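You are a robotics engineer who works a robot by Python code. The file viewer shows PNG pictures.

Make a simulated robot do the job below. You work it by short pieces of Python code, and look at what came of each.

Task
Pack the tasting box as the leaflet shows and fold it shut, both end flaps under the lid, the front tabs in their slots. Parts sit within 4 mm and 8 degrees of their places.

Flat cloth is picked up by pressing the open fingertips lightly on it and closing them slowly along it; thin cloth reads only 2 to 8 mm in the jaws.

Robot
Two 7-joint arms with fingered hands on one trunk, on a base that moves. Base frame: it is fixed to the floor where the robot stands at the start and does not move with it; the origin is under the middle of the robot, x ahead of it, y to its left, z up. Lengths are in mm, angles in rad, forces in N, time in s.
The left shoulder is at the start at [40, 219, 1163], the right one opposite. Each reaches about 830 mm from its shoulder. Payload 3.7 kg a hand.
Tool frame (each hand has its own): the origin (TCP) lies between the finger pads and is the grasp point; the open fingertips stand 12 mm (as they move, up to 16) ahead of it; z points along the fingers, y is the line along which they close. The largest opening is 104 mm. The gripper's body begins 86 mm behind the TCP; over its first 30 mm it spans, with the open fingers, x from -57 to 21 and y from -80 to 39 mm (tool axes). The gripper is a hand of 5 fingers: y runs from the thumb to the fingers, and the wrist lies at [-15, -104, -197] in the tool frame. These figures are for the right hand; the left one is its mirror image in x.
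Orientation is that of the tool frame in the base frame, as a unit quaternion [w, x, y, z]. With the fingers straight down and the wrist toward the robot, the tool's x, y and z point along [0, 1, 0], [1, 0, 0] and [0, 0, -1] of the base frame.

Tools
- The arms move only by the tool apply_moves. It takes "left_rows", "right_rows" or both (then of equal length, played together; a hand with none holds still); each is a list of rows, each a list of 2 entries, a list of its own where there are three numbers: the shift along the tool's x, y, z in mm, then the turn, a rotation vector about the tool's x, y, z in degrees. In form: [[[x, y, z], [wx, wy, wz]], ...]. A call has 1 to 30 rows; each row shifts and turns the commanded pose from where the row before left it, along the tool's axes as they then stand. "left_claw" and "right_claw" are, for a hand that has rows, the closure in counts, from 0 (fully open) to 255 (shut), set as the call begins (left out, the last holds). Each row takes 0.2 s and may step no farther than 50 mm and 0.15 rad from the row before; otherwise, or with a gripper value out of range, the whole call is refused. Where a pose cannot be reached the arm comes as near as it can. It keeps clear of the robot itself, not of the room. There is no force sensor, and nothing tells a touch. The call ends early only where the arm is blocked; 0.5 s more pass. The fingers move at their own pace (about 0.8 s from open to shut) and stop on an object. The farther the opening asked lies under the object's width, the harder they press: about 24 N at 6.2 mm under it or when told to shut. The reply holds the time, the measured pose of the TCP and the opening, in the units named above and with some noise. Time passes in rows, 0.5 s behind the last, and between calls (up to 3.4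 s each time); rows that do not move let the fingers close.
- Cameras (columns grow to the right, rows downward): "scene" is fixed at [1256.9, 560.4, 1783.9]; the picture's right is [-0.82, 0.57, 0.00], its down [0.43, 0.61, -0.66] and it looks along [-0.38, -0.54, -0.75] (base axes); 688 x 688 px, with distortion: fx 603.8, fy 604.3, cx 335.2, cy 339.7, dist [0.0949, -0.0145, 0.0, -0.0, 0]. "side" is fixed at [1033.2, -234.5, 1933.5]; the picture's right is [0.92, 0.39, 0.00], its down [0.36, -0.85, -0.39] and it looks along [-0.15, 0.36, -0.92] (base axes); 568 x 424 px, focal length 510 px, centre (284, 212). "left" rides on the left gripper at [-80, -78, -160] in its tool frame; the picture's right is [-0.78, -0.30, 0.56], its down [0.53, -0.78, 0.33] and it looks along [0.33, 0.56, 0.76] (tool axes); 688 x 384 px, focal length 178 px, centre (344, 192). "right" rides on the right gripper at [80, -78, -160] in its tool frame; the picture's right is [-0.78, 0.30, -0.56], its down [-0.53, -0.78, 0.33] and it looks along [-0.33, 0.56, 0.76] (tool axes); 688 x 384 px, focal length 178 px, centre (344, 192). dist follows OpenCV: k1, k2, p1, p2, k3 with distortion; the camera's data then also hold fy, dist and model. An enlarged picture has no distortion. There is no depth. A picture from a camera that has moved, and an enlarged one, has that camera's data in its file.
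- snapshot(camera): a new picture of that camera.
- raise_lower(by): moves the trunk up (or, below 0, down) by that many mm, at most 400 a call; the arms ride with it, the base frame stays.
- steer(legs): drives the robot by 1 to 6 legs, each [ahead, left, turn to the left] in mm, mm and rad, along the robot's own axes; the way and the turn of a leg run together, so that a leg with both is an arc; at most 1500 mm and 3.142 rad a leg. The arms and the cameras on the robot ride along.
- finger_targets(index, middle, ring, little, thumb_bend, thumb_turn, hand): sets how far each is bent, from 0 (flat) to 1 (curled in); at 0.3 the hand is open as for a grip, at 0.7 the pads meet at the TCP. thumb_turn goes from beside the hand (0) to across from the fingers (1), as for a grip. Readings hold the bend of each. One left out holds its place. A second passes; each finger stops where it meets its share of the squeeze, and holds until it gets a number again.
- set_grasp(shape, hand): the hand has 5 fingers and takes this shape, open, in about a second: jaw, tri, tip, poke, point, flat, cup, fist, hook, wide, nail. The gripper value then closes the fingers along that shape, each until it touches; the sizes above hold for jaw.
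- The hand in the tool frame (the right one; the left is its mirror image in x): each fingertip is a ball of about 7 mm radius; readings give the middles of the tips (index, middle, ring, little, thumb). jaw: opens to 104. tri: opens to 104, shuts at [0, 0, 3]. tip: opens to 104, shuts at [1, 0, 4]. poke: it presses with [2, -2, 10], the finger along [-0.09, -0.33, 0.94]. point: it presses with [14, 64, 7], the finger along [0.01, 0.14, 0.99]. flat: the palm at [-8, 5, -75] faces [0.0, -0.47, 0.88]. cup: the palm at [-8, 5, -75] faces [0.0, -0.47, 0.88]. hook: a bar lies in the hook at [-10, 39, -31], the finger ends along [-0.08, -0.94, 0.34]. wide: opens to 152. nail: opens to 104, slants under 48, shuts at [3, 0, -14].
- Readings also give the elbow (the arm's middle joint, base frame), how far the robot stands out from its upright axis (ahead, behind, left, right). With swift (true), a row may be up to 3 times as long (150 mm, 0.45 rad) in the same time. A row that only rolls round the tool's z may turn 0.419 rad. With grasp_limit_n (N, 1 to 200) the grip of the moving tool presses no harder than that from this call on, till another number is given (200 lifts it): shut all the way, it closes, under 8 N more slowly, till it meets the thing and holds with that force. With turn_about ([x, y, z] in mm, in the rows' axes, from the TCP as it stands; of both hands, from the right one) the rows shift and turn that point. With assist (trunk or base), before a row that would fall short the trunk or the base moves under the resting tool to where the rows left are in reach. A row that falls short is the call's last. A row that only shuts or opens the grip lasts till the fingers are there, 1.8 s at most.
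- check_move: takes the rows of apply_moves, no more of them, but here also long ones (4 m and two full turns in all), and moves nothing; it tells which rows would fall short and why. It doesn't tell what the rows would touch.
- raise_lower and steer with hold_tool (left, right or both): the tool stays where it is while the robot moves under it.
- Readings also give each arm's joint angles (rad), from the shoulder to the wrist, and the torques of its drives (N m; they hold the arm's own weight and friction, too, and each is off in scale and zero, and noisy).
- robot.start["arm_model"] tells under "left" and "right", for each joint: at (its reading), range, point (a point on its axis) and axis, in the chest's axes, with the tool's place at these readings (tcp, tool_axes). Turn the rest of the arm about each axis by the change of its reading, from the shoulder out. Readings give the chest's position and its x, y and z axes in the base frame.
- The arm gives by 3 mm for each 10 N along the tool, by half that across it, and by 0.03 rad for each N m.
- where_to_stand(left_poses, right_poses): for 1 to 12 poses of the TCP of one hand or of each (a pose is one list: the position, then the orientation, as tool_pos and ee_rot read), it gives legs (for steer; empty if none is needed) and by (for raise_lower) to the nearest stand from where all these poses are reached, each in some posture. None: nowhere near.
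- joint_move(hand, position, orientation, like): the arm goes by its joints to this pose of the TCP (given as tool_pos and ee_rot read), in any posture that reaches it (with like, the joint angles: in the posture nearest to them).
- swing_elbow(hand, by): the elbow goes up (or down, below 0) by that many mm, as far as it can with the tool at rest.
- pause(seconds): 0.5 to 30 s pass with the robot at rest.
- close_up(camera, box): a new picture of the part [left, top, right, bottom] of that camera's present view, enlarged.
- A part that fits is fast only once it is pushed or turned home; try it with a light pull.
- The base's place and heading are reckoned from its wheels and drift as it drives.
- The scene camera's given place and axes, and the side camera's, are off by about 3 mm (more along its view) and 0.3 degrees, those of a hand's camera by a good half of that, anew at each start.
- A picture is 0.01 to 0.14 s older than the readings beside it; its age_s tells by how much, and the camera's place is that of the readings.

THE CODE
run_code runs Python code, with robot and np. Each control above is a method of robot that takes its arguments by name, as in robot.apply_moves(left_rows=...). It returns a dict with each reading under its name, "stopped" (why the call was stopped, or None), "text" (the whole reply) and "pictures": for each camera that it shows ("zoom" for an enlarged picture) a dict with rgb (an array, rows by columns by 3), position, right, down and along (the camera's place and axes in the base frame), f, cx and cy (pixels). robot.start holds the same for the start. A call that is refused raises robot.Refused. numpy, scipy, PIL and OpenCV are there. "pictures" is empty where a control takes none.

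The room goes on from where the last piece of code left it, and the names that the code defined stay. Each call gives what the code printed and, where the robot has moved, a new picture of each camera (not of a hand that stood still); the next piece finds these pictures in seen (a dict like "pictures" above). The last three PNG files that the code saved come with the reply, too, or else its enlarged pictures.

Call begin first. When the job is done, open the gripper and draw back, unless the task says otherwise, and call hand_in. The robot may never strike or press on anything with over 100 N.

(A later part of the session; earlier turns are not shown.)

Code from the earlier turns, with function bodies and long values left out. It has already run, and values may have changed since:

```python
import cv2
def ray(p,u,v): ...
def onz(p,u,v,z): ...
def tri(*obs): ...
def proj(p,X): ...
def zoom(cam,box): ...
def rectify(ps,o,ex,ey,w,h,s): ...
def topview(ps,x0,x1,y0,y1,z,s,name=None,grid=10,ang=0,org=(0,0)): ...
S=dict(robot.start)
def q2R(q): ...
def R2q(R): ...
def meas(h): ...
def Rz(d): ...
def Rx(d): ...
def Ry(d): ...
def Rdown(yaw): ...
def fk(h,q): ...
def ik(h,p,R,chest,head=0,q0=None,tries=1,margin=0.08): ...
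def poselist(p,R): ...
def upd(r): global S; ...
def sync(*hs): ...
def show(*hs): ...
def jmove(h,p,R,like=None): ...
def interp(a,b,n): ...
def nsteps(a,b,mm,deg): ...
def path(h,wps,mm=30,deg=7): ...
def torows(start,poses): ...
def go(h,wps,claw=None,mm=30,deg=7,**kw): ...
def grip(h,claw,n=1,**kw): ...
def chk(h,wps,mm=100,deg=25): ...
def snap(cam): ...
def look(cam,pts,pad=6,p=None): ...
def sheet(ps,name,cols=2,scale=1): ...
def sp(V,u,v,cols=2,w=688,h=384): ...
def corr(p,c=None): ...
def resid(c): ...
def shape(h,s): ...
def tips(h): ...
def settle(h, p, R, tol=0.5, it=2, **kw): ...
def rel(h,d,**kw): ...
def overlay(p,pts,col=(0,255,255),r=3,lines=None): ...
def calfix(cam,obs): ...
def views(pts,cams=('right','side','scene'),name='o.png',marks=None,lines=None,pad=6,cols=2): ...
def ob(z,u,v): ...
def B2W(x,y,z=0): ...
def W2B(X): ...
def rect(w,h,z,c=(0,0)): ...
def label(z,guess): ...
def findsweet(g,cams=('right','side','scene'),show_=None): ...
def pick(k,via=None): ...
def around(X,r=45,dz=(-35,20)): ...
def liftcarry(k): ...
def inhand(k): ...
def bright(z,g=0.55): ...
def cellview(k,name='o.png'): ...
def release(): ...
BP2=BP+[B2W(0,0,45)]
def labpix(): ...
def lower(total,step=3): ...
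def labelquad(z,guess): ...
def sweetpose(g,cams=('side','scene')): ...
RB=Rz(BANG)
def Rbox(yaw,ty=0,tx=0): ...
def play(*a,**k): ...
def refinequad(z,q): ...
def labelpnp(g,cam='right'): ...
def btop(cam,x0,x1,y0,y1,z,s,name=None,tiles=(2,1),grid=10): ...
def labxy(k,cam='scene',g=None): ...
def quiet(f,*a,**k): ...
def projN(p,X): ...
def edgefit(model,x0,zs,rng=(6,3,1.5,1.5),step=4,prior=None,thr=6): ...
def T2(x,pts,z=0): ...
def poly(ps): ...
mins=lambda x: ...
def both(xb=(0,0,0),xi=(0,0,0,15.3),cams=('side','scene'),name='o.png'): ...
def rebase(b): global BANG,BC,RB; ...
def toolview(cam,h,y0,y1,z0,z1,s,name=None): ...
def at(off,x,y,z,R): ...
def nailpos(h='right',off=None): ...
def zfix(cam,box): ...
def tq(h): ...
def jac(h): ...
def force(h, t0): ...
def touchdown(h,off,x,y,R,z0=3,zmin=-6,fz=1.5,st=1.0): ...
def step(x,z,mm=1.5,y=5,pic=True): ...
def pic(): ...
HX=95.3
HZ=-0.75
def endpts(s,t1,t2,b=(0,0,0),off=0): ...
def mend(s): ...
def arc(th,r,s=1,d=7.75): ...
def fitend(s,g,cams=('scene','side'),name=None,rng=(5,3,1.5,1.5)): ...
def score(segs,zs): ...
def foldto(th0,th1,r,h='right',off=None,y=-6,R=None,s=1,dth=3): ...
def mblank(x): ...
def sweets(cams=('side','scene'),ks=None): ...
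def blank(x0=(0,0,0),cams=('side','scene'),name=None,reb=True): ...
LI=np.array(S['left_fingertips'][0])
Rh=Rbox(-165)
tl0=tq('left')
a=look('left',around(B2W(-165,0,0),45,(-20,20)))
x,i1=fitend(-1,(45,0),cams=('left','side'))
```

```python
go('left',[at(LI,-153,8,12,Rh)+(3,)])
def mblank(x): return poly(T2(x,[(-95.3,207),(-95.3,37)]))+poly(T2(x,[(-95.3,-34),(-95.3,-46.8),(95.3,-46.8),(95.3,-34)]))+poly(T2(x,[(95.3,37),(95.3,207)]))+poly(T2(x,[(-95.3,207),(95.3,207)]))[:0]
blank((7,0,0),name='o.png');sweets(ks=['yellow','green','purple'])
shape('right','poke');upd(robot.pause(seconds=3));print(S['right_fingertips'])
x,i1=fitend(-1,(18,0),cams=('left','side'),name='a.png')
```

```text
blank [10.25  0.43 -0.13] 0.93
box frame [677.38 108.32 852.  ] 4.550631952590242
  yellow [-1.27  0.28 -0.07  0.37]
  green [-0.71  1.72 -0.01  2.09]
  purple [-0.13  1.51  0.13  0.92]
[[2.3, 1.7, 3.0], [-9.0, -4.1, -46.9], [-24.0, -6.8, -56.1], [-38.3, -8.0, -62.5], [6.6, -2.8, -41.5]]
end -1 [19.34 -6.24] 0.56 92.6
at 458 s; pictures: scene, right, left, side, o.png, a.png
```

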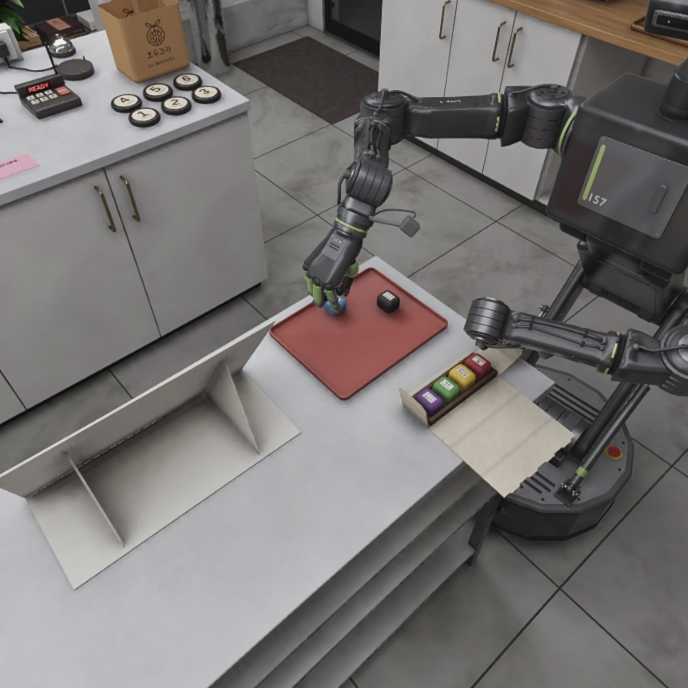

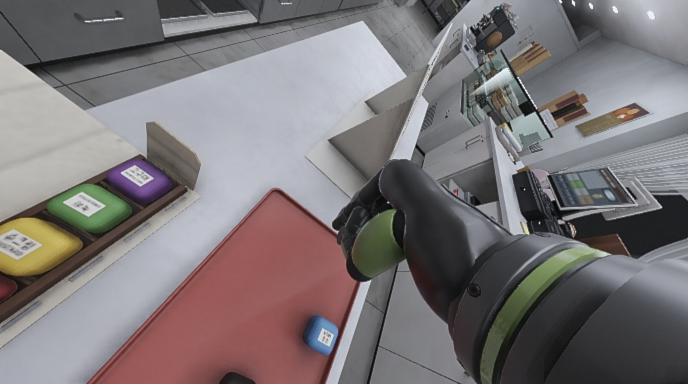

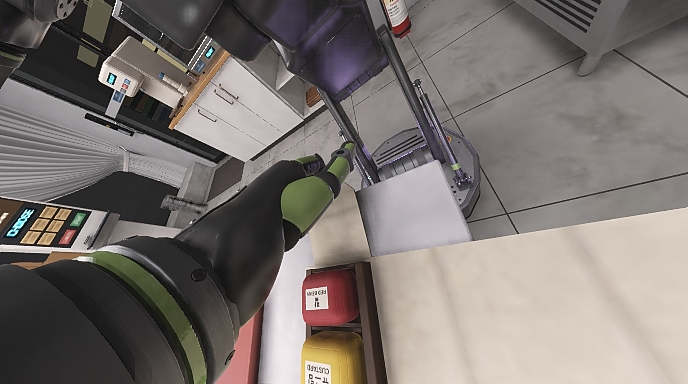

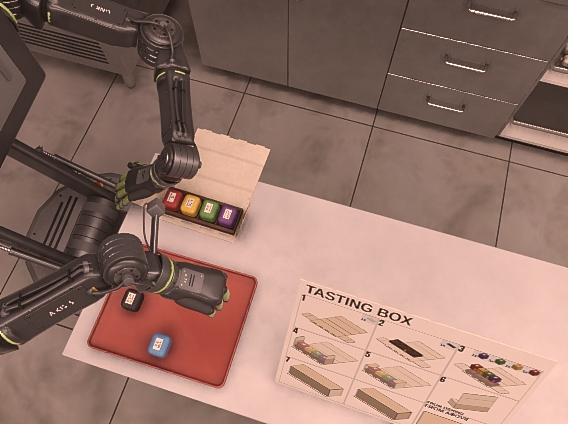

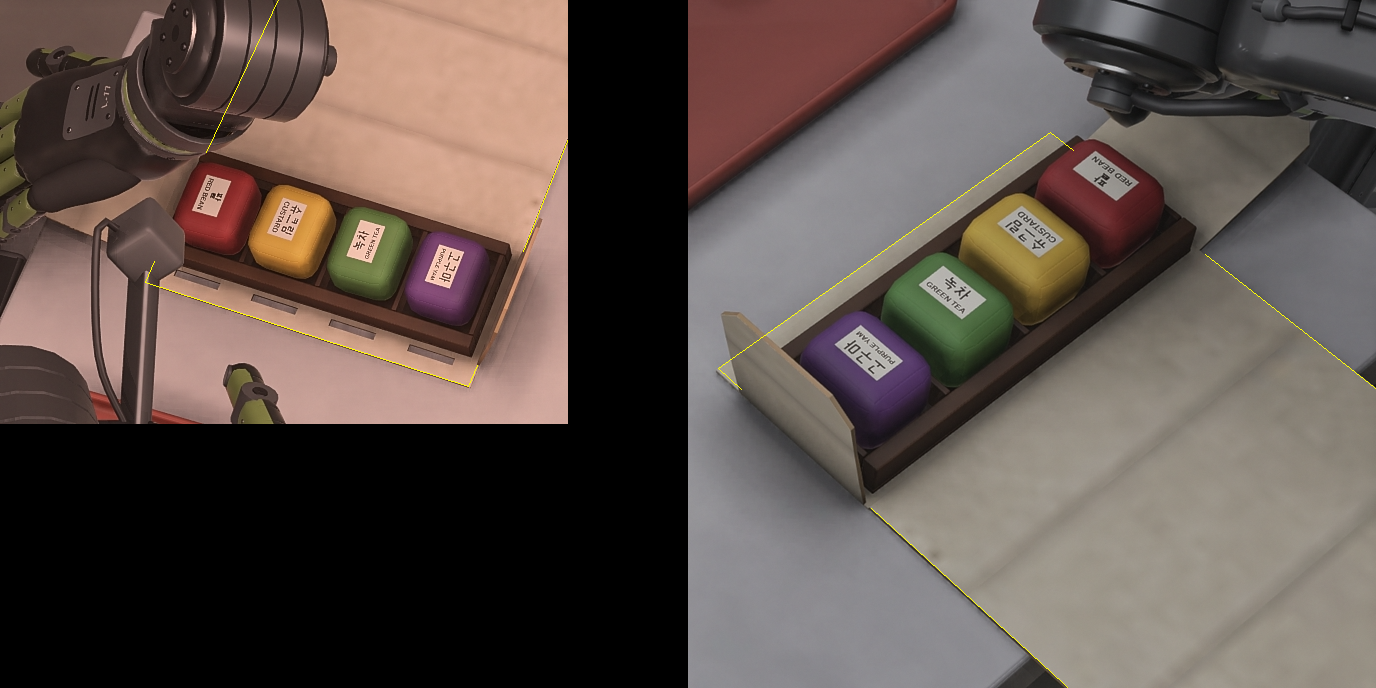

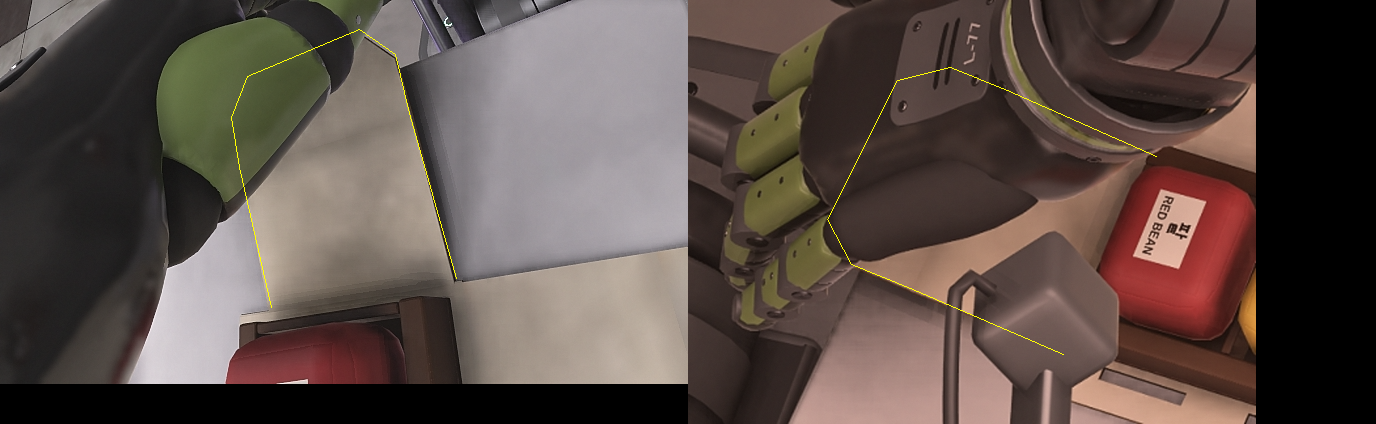

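```python
RT=np.array(S['right_fingertips'][0]);print(RT)
Rp=Rbox(90,0,30)
print(Rp.T@RB)
go('right',[at(RT,60,-120,130,Rbox(60,0,10)),at(RT,24,0,90,Rp),at(RT,24,0,54,Rp)+(12,)]);show('right')
RT=np.array(S['right_fingertips'][0]);print(RT)
V=views(around(B2W(24,-10,45),60,(-30,50)),cams=('right','side','scene'),marks=tips('right'))
```

```text
[2.3 1.7 3. ]
[[-1.    0.    0.  ]
 [ 0.    0.87  0.5 ]
 [ 0.    0.5  -0.87]]
right [704.6 104.8 907.5] err [ 0.8 -2.6 -0.2] [ 0.4  0.3 -0.3] w 0.0 q [0.97, 0.661, -1.049, 1.41, 2.135, -0.941, -1.204] el [513.4, -278.6, 1025.4]
[2.3 1.7 3. ]
at 462 s; pictures: scene, right, side, o.png
```

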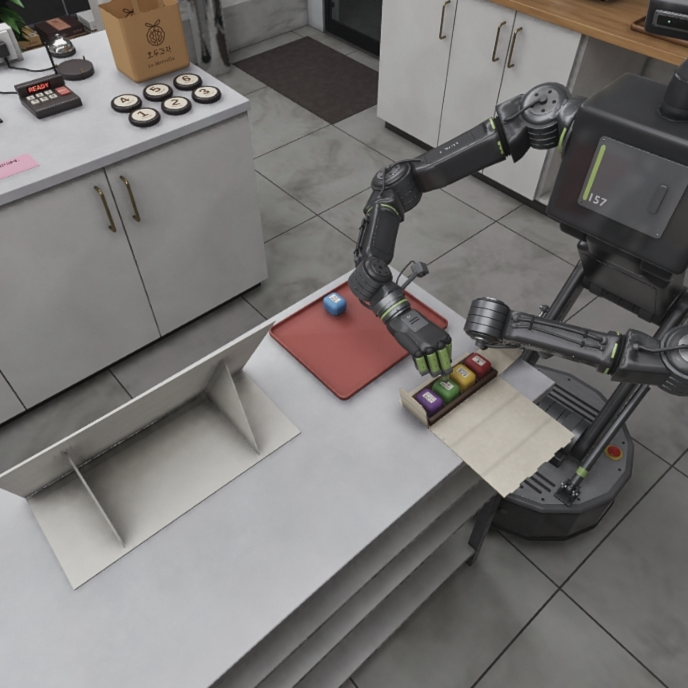

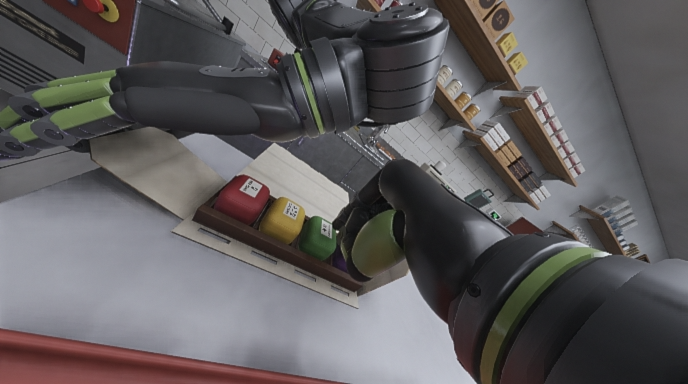

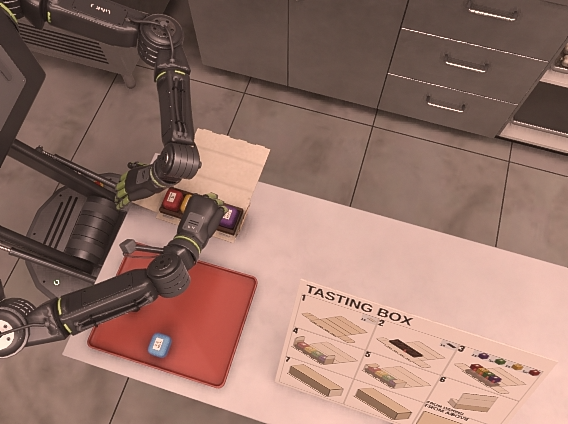

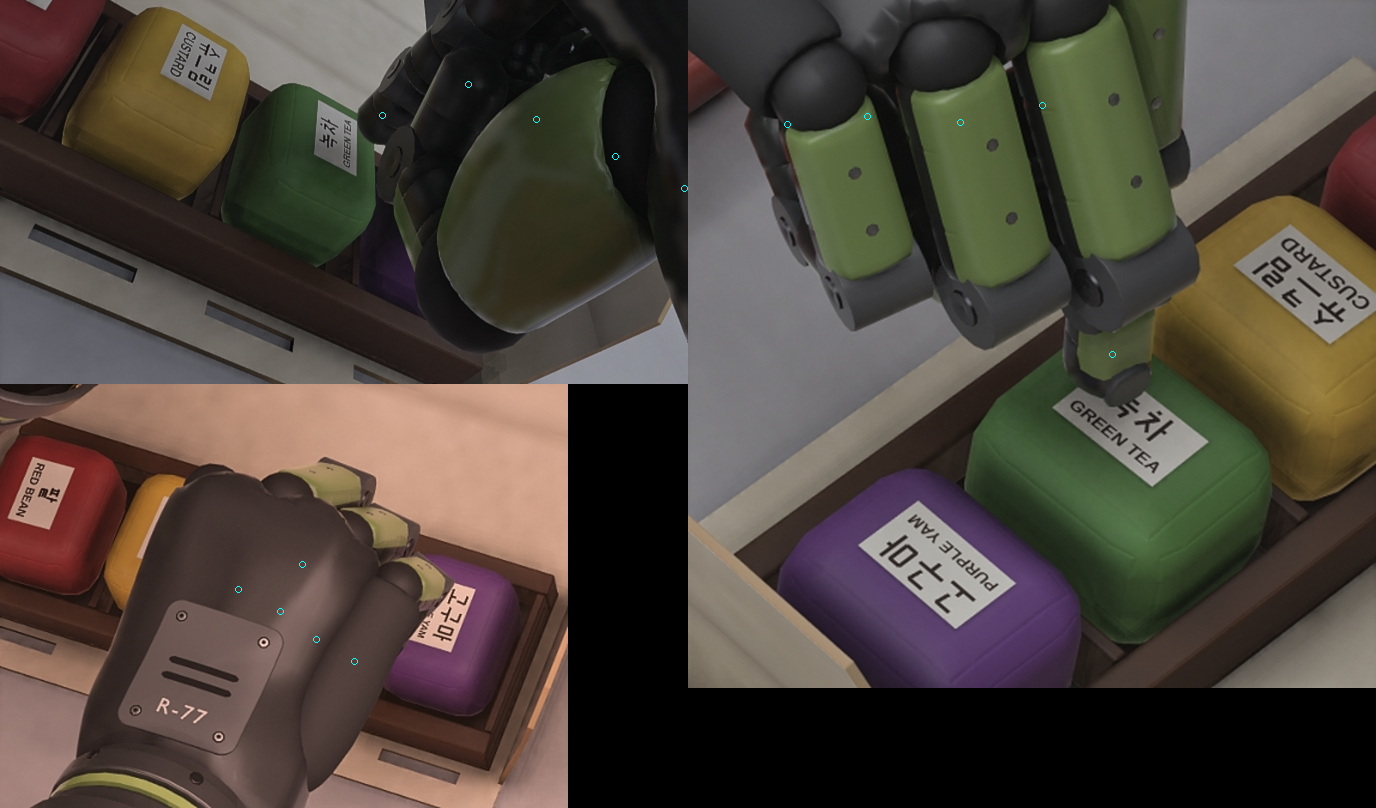

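```python
zt,tr0=touchdown('right',RT,24,1,Rp,z0=47,zmin=36,fz=4.5)
LI=np.array(S['left_fingertips'][0]);print(LI,nailpos('left',LI))
ps=[]
for t in np.arange(19,62,3.):
    x,z=arc(t,68-(t-19)/43*6,-1);ps.append(at(LI,x,8,z,Rbox(-165+(t-19)*0.2)))
go('left',ps);print(force('left',tl0),force('right',tr0))
V=views([B2W(-170,-40,0),B2W(-170,40,80),B2W(50,-50,0),B2W(50,40,60)],cams=('right','side','scene'),lines=[list(s) for s in mblank((0,0,0))+mend(-1)((58,5))])
```

```text
touch at 39.0 [26.16 -1.51 42.08] [-0.65 -2.6   6.54]
[ -8.4  32.8 -15.9] [-164.51    8.22   11.5 ]
[-1.42 -0.52 -1.21] [-0.04 -0.72  6.11]
at 471 s; pictures: scene, right, left, side, o.png
```

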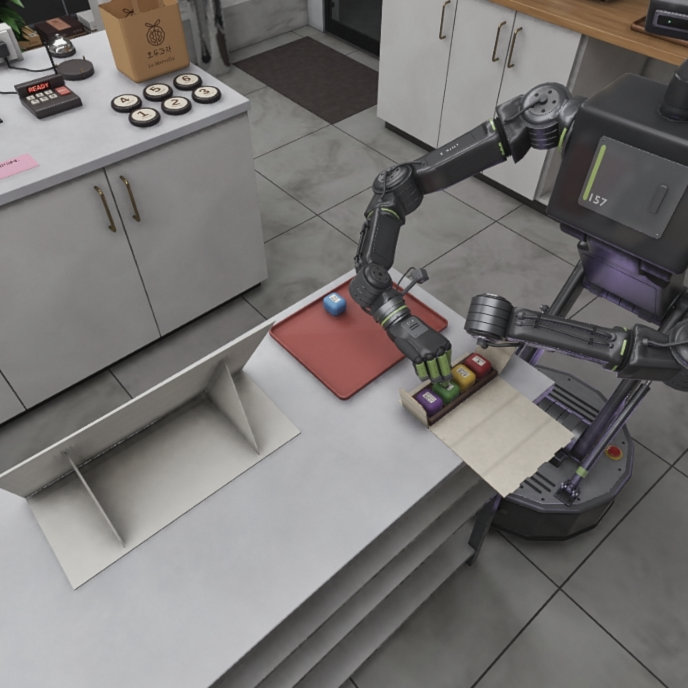

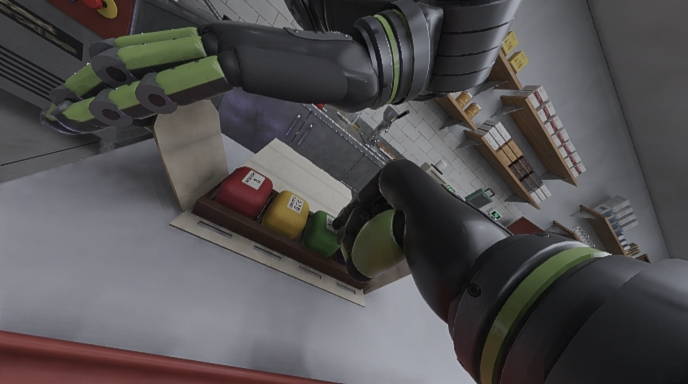

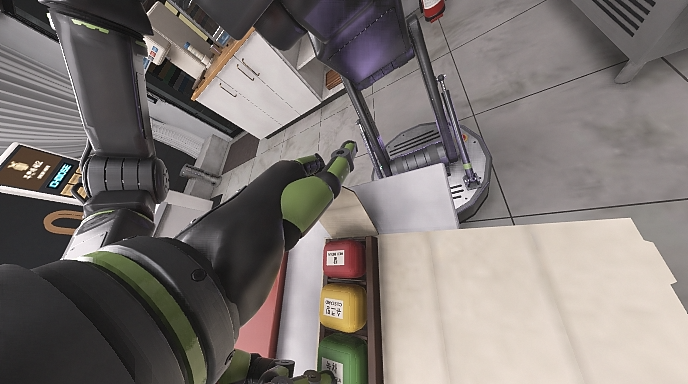

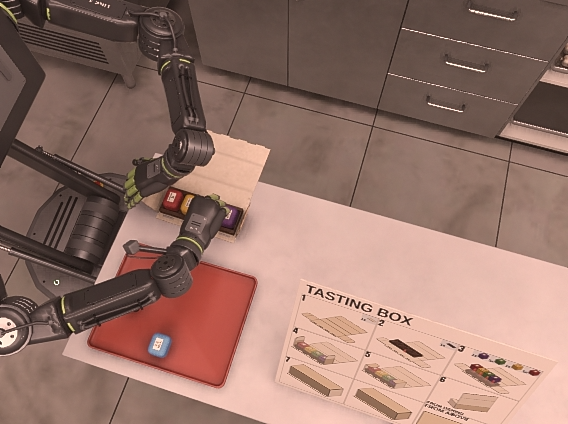

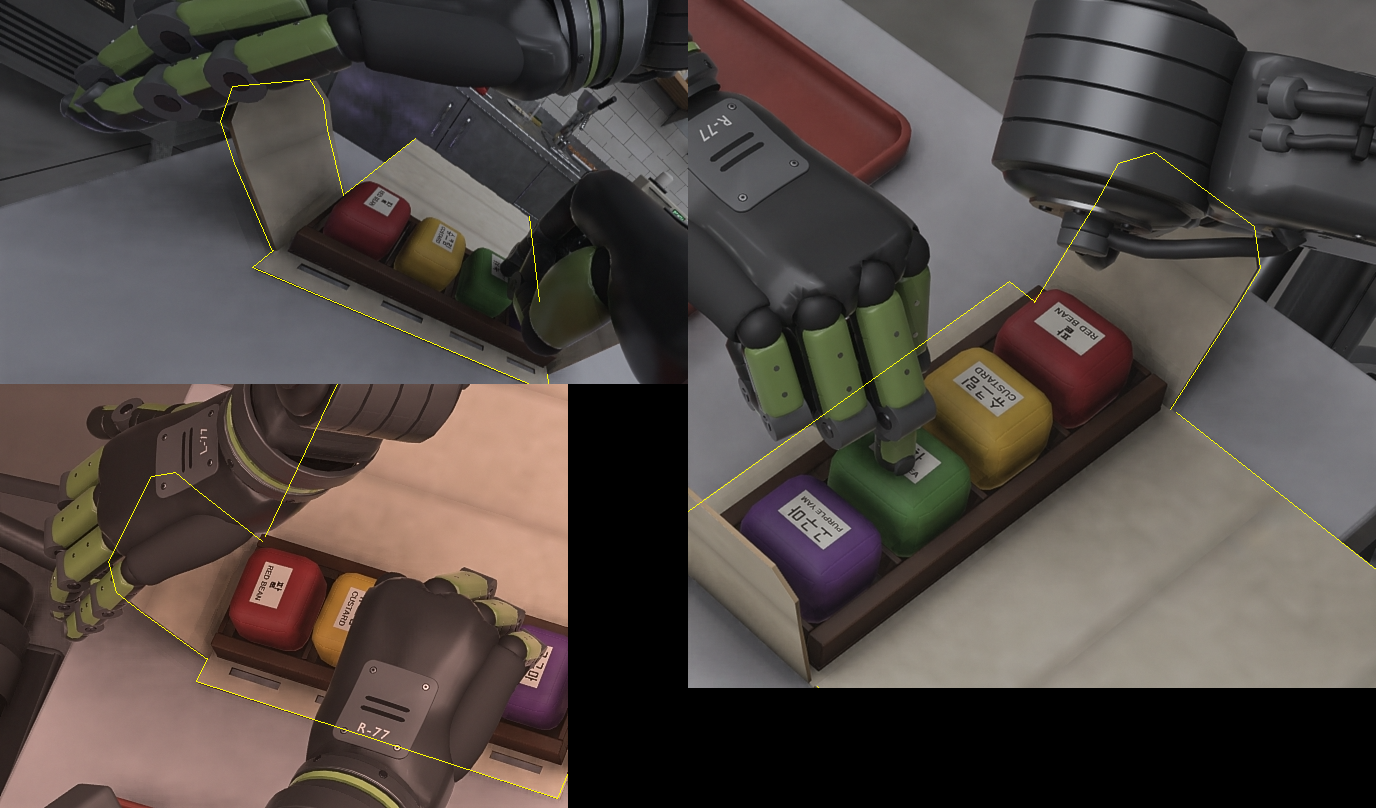

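```python
Rh=Rbox(-155)
foldto(61,86,62,h='left',off=LI,y=8,R=Rh,s=-1)
x,z=arc(86,42,-1);go('left',[at(LI,x,8,z,Rh)+(5,)])
foldto(86,104,42,h='left',off=LI,y=8,R=Rh,s=-1);print(force('left',tl0),force('right',tr0),nailpos('left',LI))
x,i1=fitend(-1,(102,0),cams=('right',))
V=views([B2W(-120,-40,0),B2W(-120,40,80),B2W(50,-50,0),B2W(50,40,60)],cams=('right','side','scene'),lines=[list(s) for s in mblank((0,0,0))+mend(-1)(x)])
```

```text
[-5.32 -0.47 -1.09] [1.63 0.25 5.77] [-94.59   8.03  42.29]
end -1 [101.61 -14.4 ] 0.51 54.7
at 476 s; pictures: scene, left, side, o.png
```

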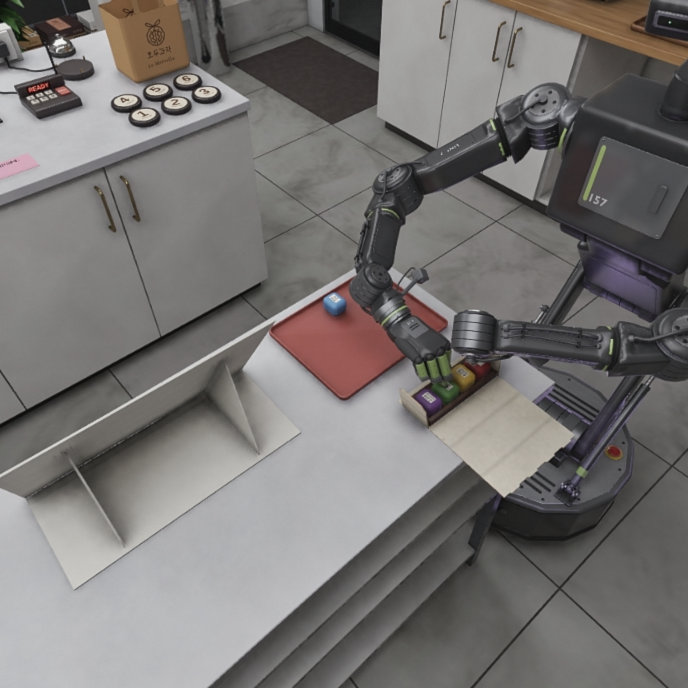

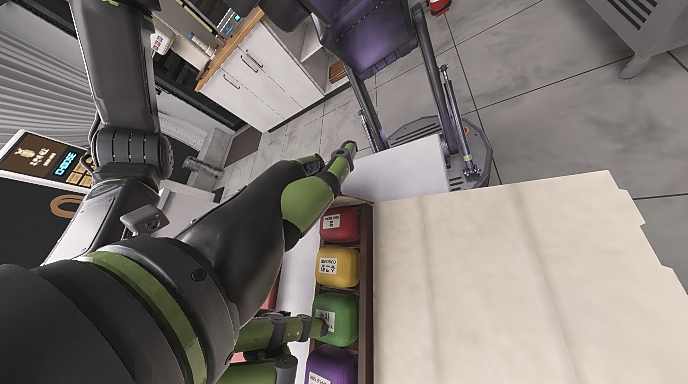

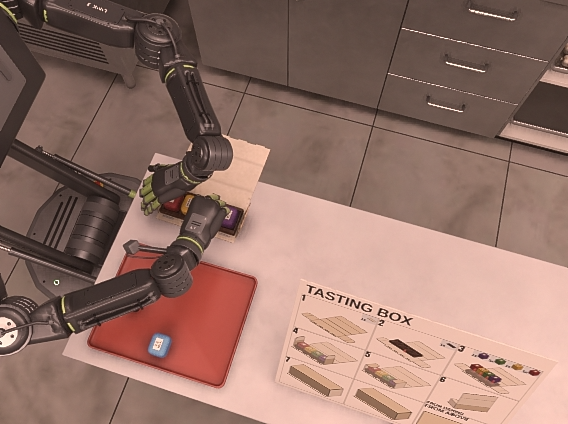

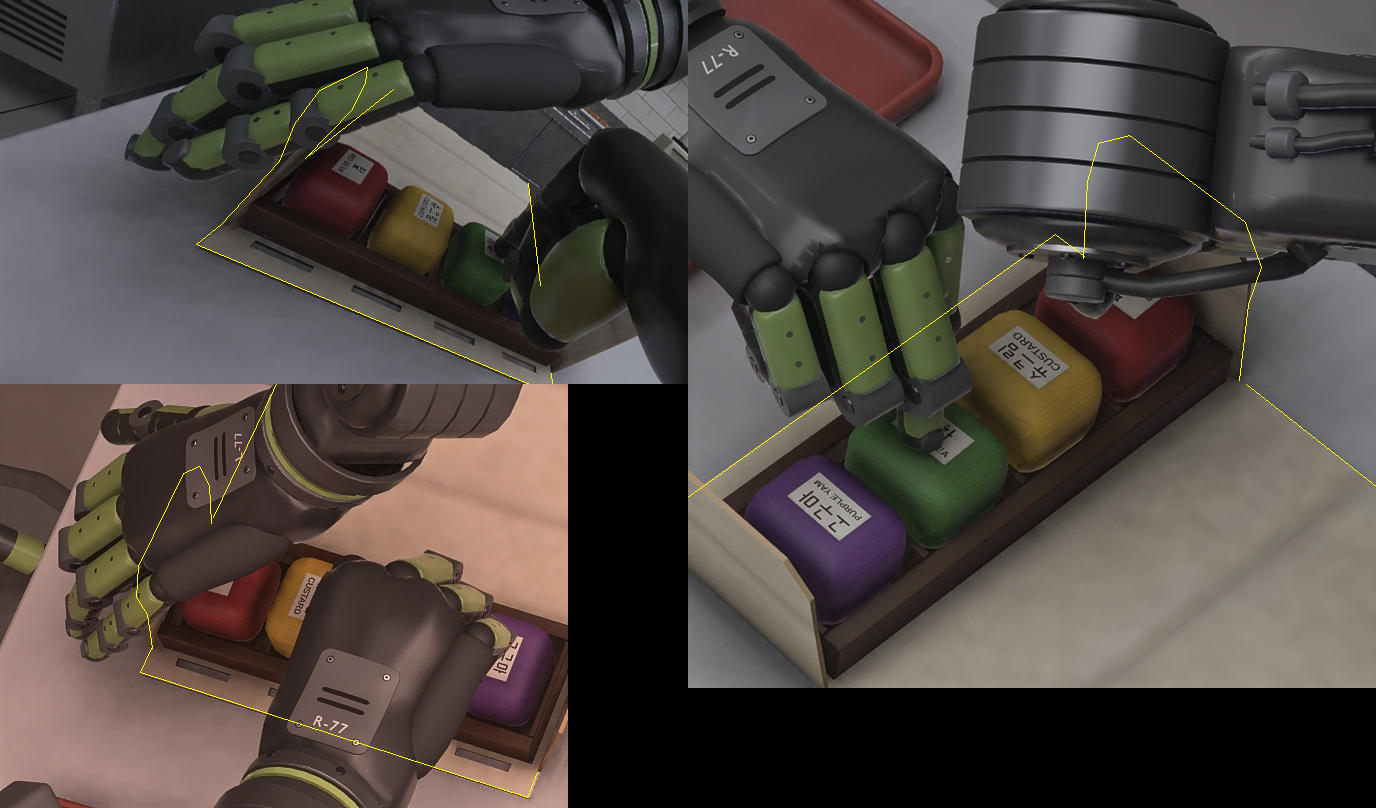

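```python
LM=np.array(S['left_fingertips'][1]);print(LM,nailpos('left',LM))
def flapball(t1,t2,r2,s,d=8.2):
    a1=np.radians(t1);a=np.radians(t1+t2)
    return s*(HX+47.4*np.cos(a1)+r2*np.cos(a)+d*np.sin(a)),HZ+47.4*np.sin(a1)+r2*np.sin(a)-d*np.cos(a)
def flappath(keys,s,off,y,R,n=6):
    ps=[]
    for k0,k1 in zip(keys[:-1],keys[1:]):
        for t in np.linspace(0,1,n+1)[1:]:
            k=np.array(k0)*(1-t)+np.array(k1)*t;x,z=flapball(*k,s);ps.append(at(off,x,y,z,R))
    return ps
x,z=arc(78,44,-1);x2,z2=flapball(76,0,22,-1);x3,z3_=flapball(90,0,22,-1)
go('left',[at(LM,x,-8,z,Rh)+(4,),at(LM,x2,-8,z2,Rh)+(6,),at(LM,x3,-8,z3_,Rh)+(4,)])
go('left',flappath([(90,0,22),(101,15,22),(103,45,21)],-1,LM,-8,Rh));print(force('left',tl0),force('right',tr0),nailpos('left',LM))
V=views([B2W(-120,-40,0),B2W(-120,40,80),B2W(20,-50,0),B2W(20,40,60)],cams=('right','left','scene'),lines=[list(s) for s in mblank((0,0,0))+mend(-1)((103,45))])
```

```text
[ 10.5  41.6 -10.4] [-94.74 -12.77  36.63]
[-3.69 -2.15 -0.29] [ 2.56 -0.71  5.13] [-72.65  -8.45  63.97]
at 483 s; pictures: scene, left, side, o.png
```

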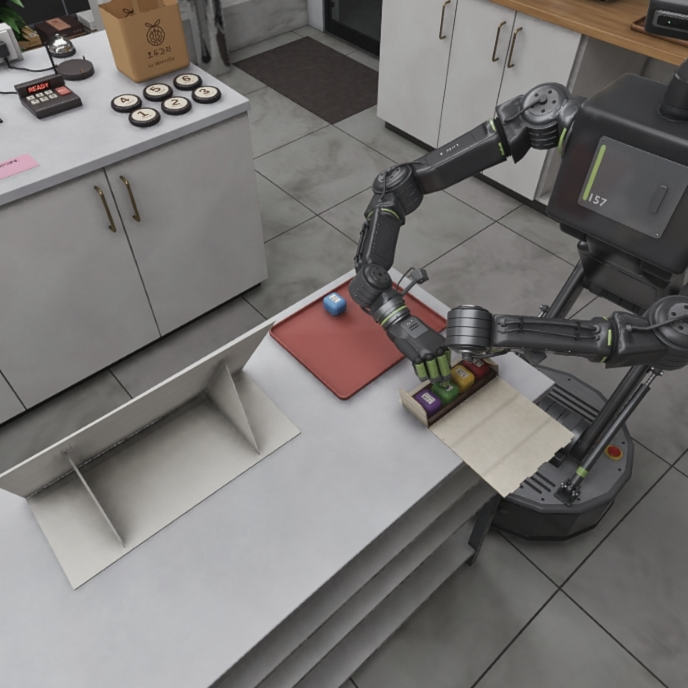

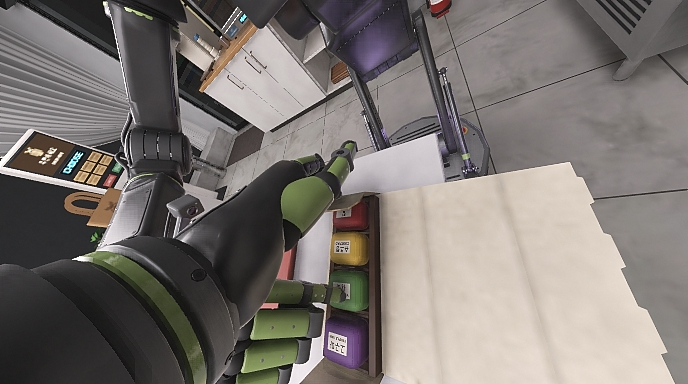

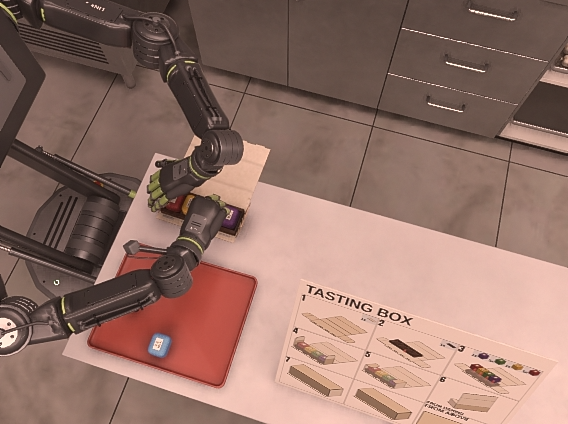

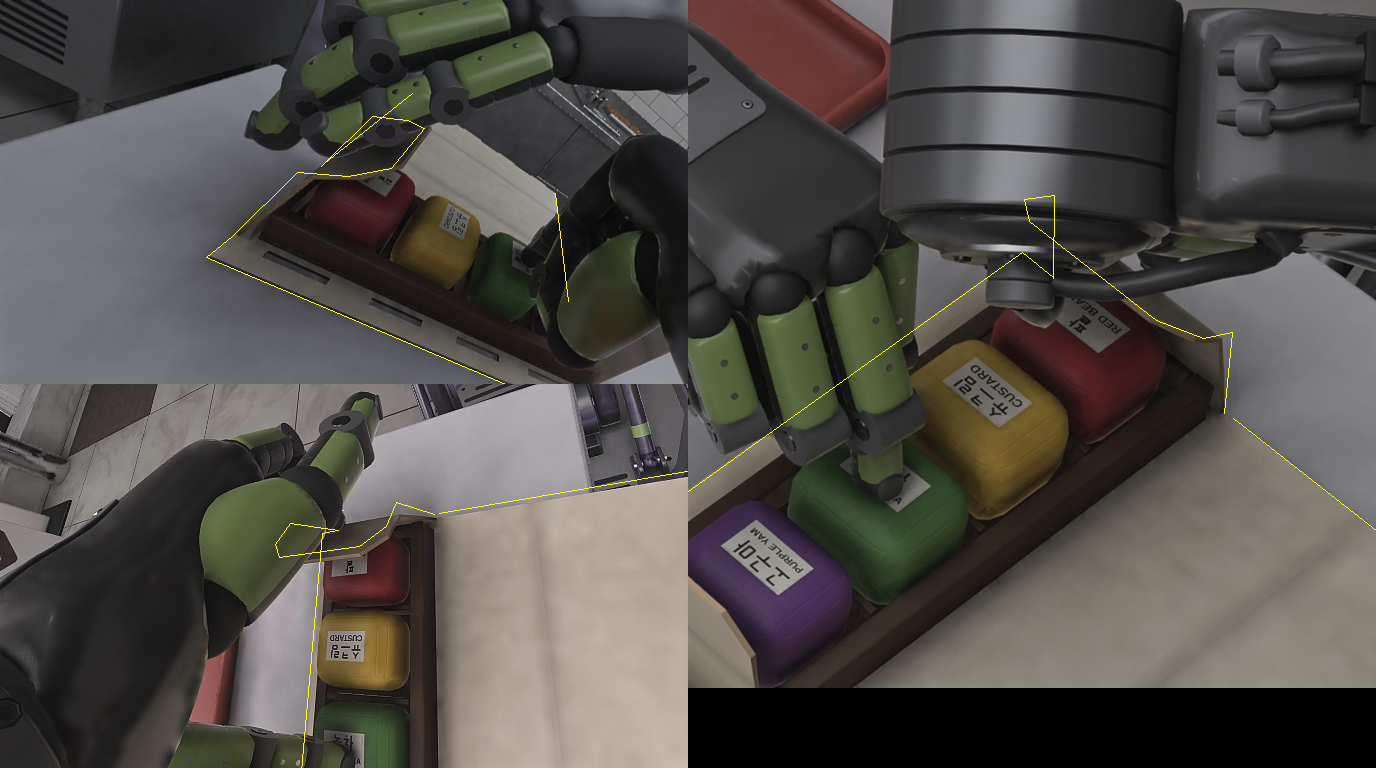

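```python
ims=[]
for k0,k1 in [((103,45,21),(102,68,20)),((102,68,20),(94,90,18)),((94,90,18),(85,108,17))]:
    go('left',flappath([k0,k1],-1,LM,-8,Rh));print(k1,force('left',tl0),force('right',tr0),nailpos('left',LM))
    for c in('right','left'):
        z=look(c,[B2W(-120,-40,0),B2W(-120,40,70),B2W(-40,-40,0),B2W(-40,40,60)]);ims.append(overlay(bright(z,.7),[],lines=[list(s) for s in mend(-1)(k1[:2])]))
sheet(ims,'a.png')
```

```text
(102, 68, 20) [-2.1  -1.46  0.94] [ 2.02 -0.86  5.36] [-68.    -9.11  57.27]
(94, 90, 18) [-0.48 -1.68  1.2 ] [ 1.65 -0.65  5.59] [-75.05  -7.59  54.57]
(85, 108, 17) [-0.07 -0.82  2.16] [ 1.89 -0.73  5.5 ] [-81.65  -9.78  50.87]
at 488 s; pictures: scene, left, side, a.png
```

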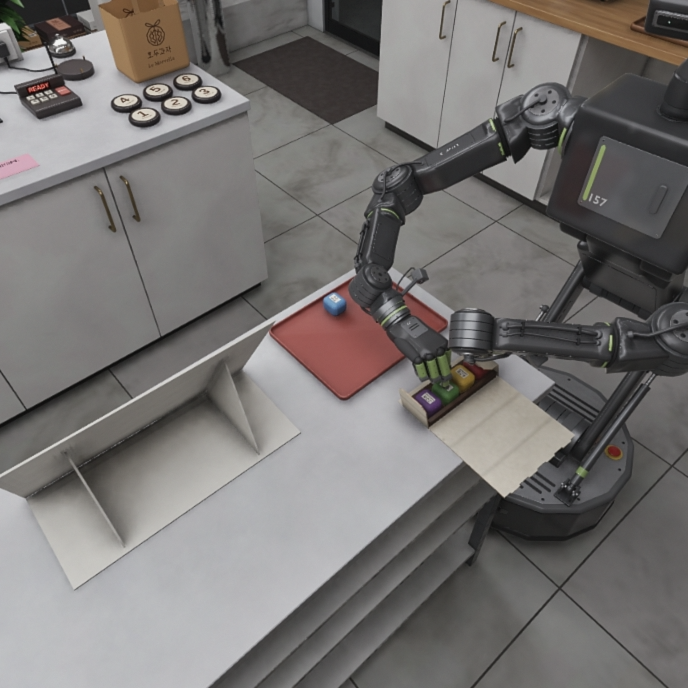

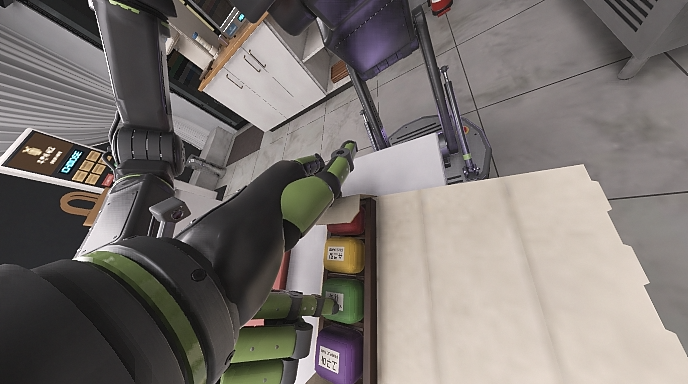

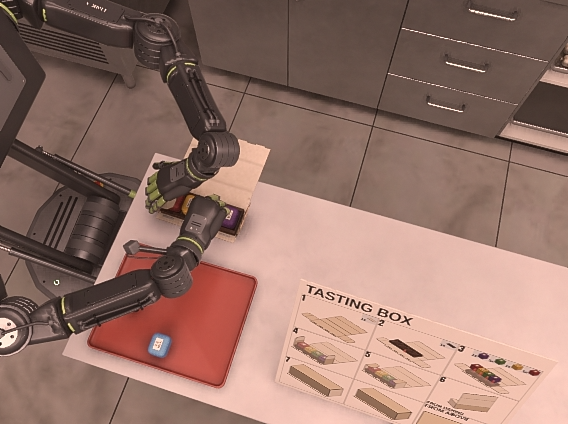

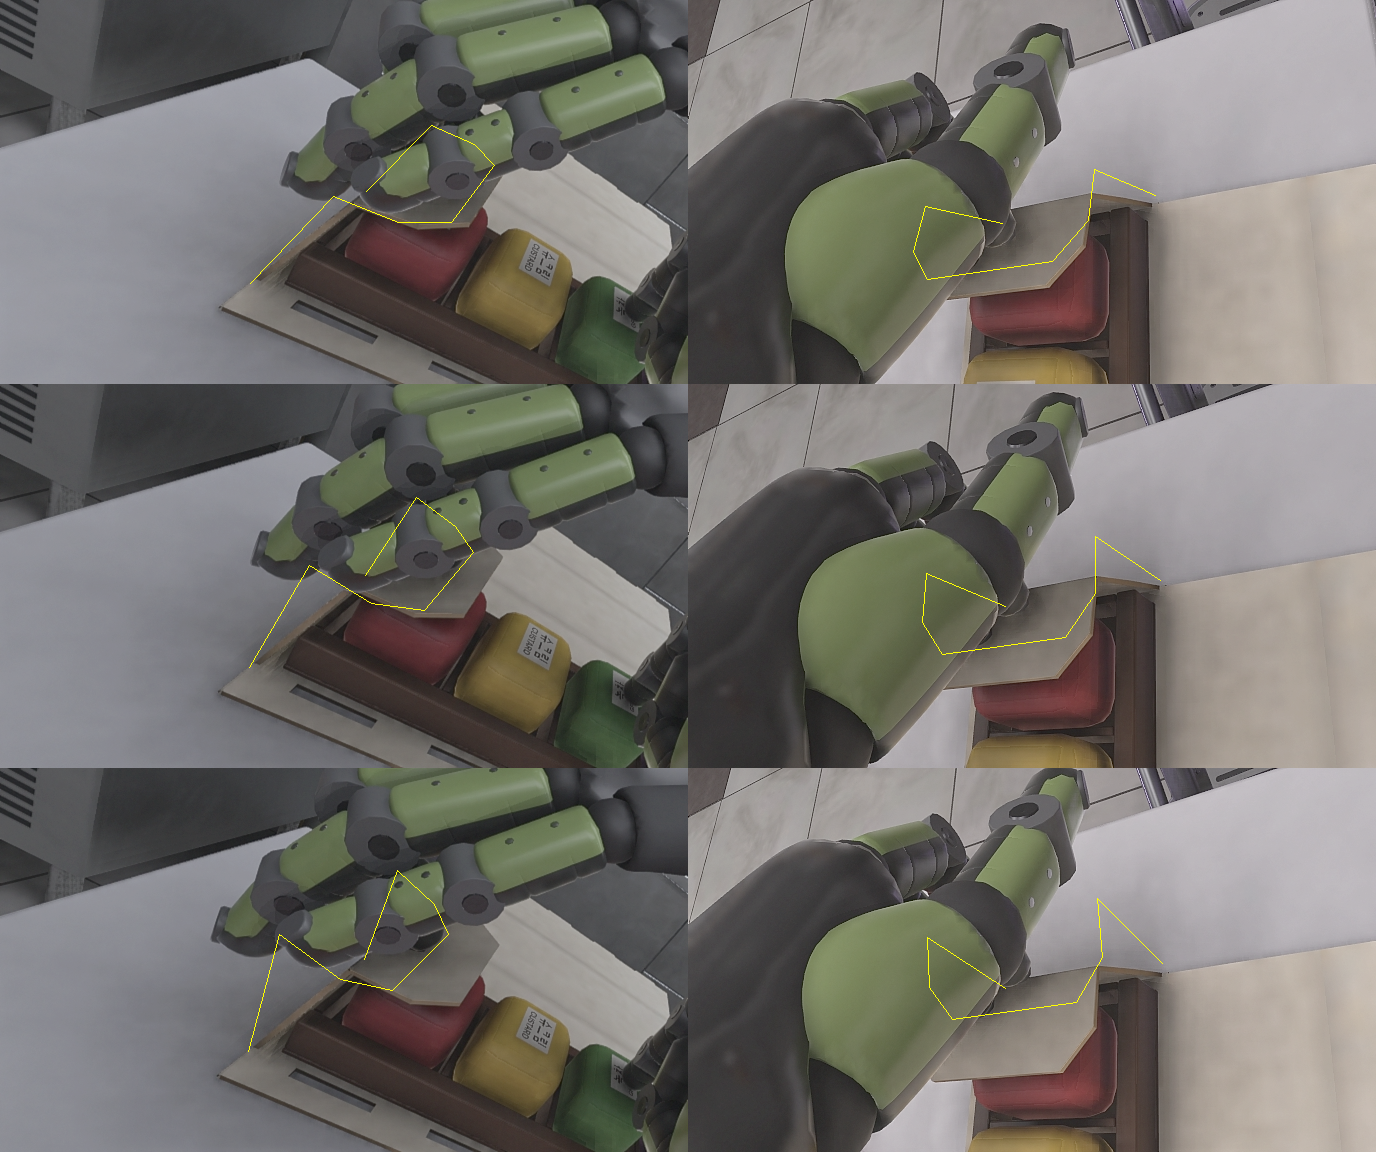

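```python
go('left',[at(LM,-100,-8,75,Rh)+(4,),at(LM,-130,0,110,Rh)+(15,),at(LM,-170,110,140,Rbox(-110))])
def fitend2(s,cams,name=None,g1=(65,115),g2=(0,110)):
    zs=[look(c,[B2W(s*125,-36,0),B2W(s*125,36,80),B2W(s*55,-36,0),B2W(s*55,36,70),B2W(s*125,-36,80),B2W(s*125,36,0)],4) for c in cams]
    G=[]
    for z in zs:
        g=cv2.GaussianBlur(z['rgb'].astype(np.float32),(0,0),2.0);G.append((corr(z),cv2.Sobel(g,cv2.CV_32F,1,0),cv2.Sobel(g,cv2.CV_32F,0,1)))
    def sc(x):
        t=0
        for a,b in mend(s)(x):
            n=max(3,int(np.linalg.norm(b-a)/2));X=a+(b-a)*np.linspace(.1,.9,n)[:,None]
            for pc,gx,gy in G:
                u=projN(pc,X);d=u[-1]-u[0];L=np.linalg.norm(d);d/=L+1e-9;i=np.clip(u[:,1].astype(int),0,gx.shape[0]-1);j=np.clip(u[:,0].astype(int),0,gx.shape[1]-1)
                t+=np.minimum(np.abs(gx[i,j]*d[1]-gy[i,j]*d[0]).sum(1),60).mean()*L/600
        return t
    best=max(((sc((a,b)),a,b) for a in np.arange(g1[0],g1[1],1.5) for b in np.arange(g2[0],g2[1],3.)))
    print('end',s,best[1:],round(best[0],1))
    im=[overlay(bright(z,.75),[],lines=[list(q) for q in mend(s)(best[1:])]) for z in zs]
    if name: sheet(im,name)
    return best[1:]
x=fitend2(-1,('scene','side','right','left'),'a.png');sweets(ks=['yellow','purple'])
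```

```text
end -1 (np.float64(81.5), np.float64(42.0)) 128.3
  yellow [-1.5   0.03 -1.61 -0.34]
  purple [ 4.83  1.84  1.43 -4.96]
at 492 s; pictures: scene, left, side, a.png
```

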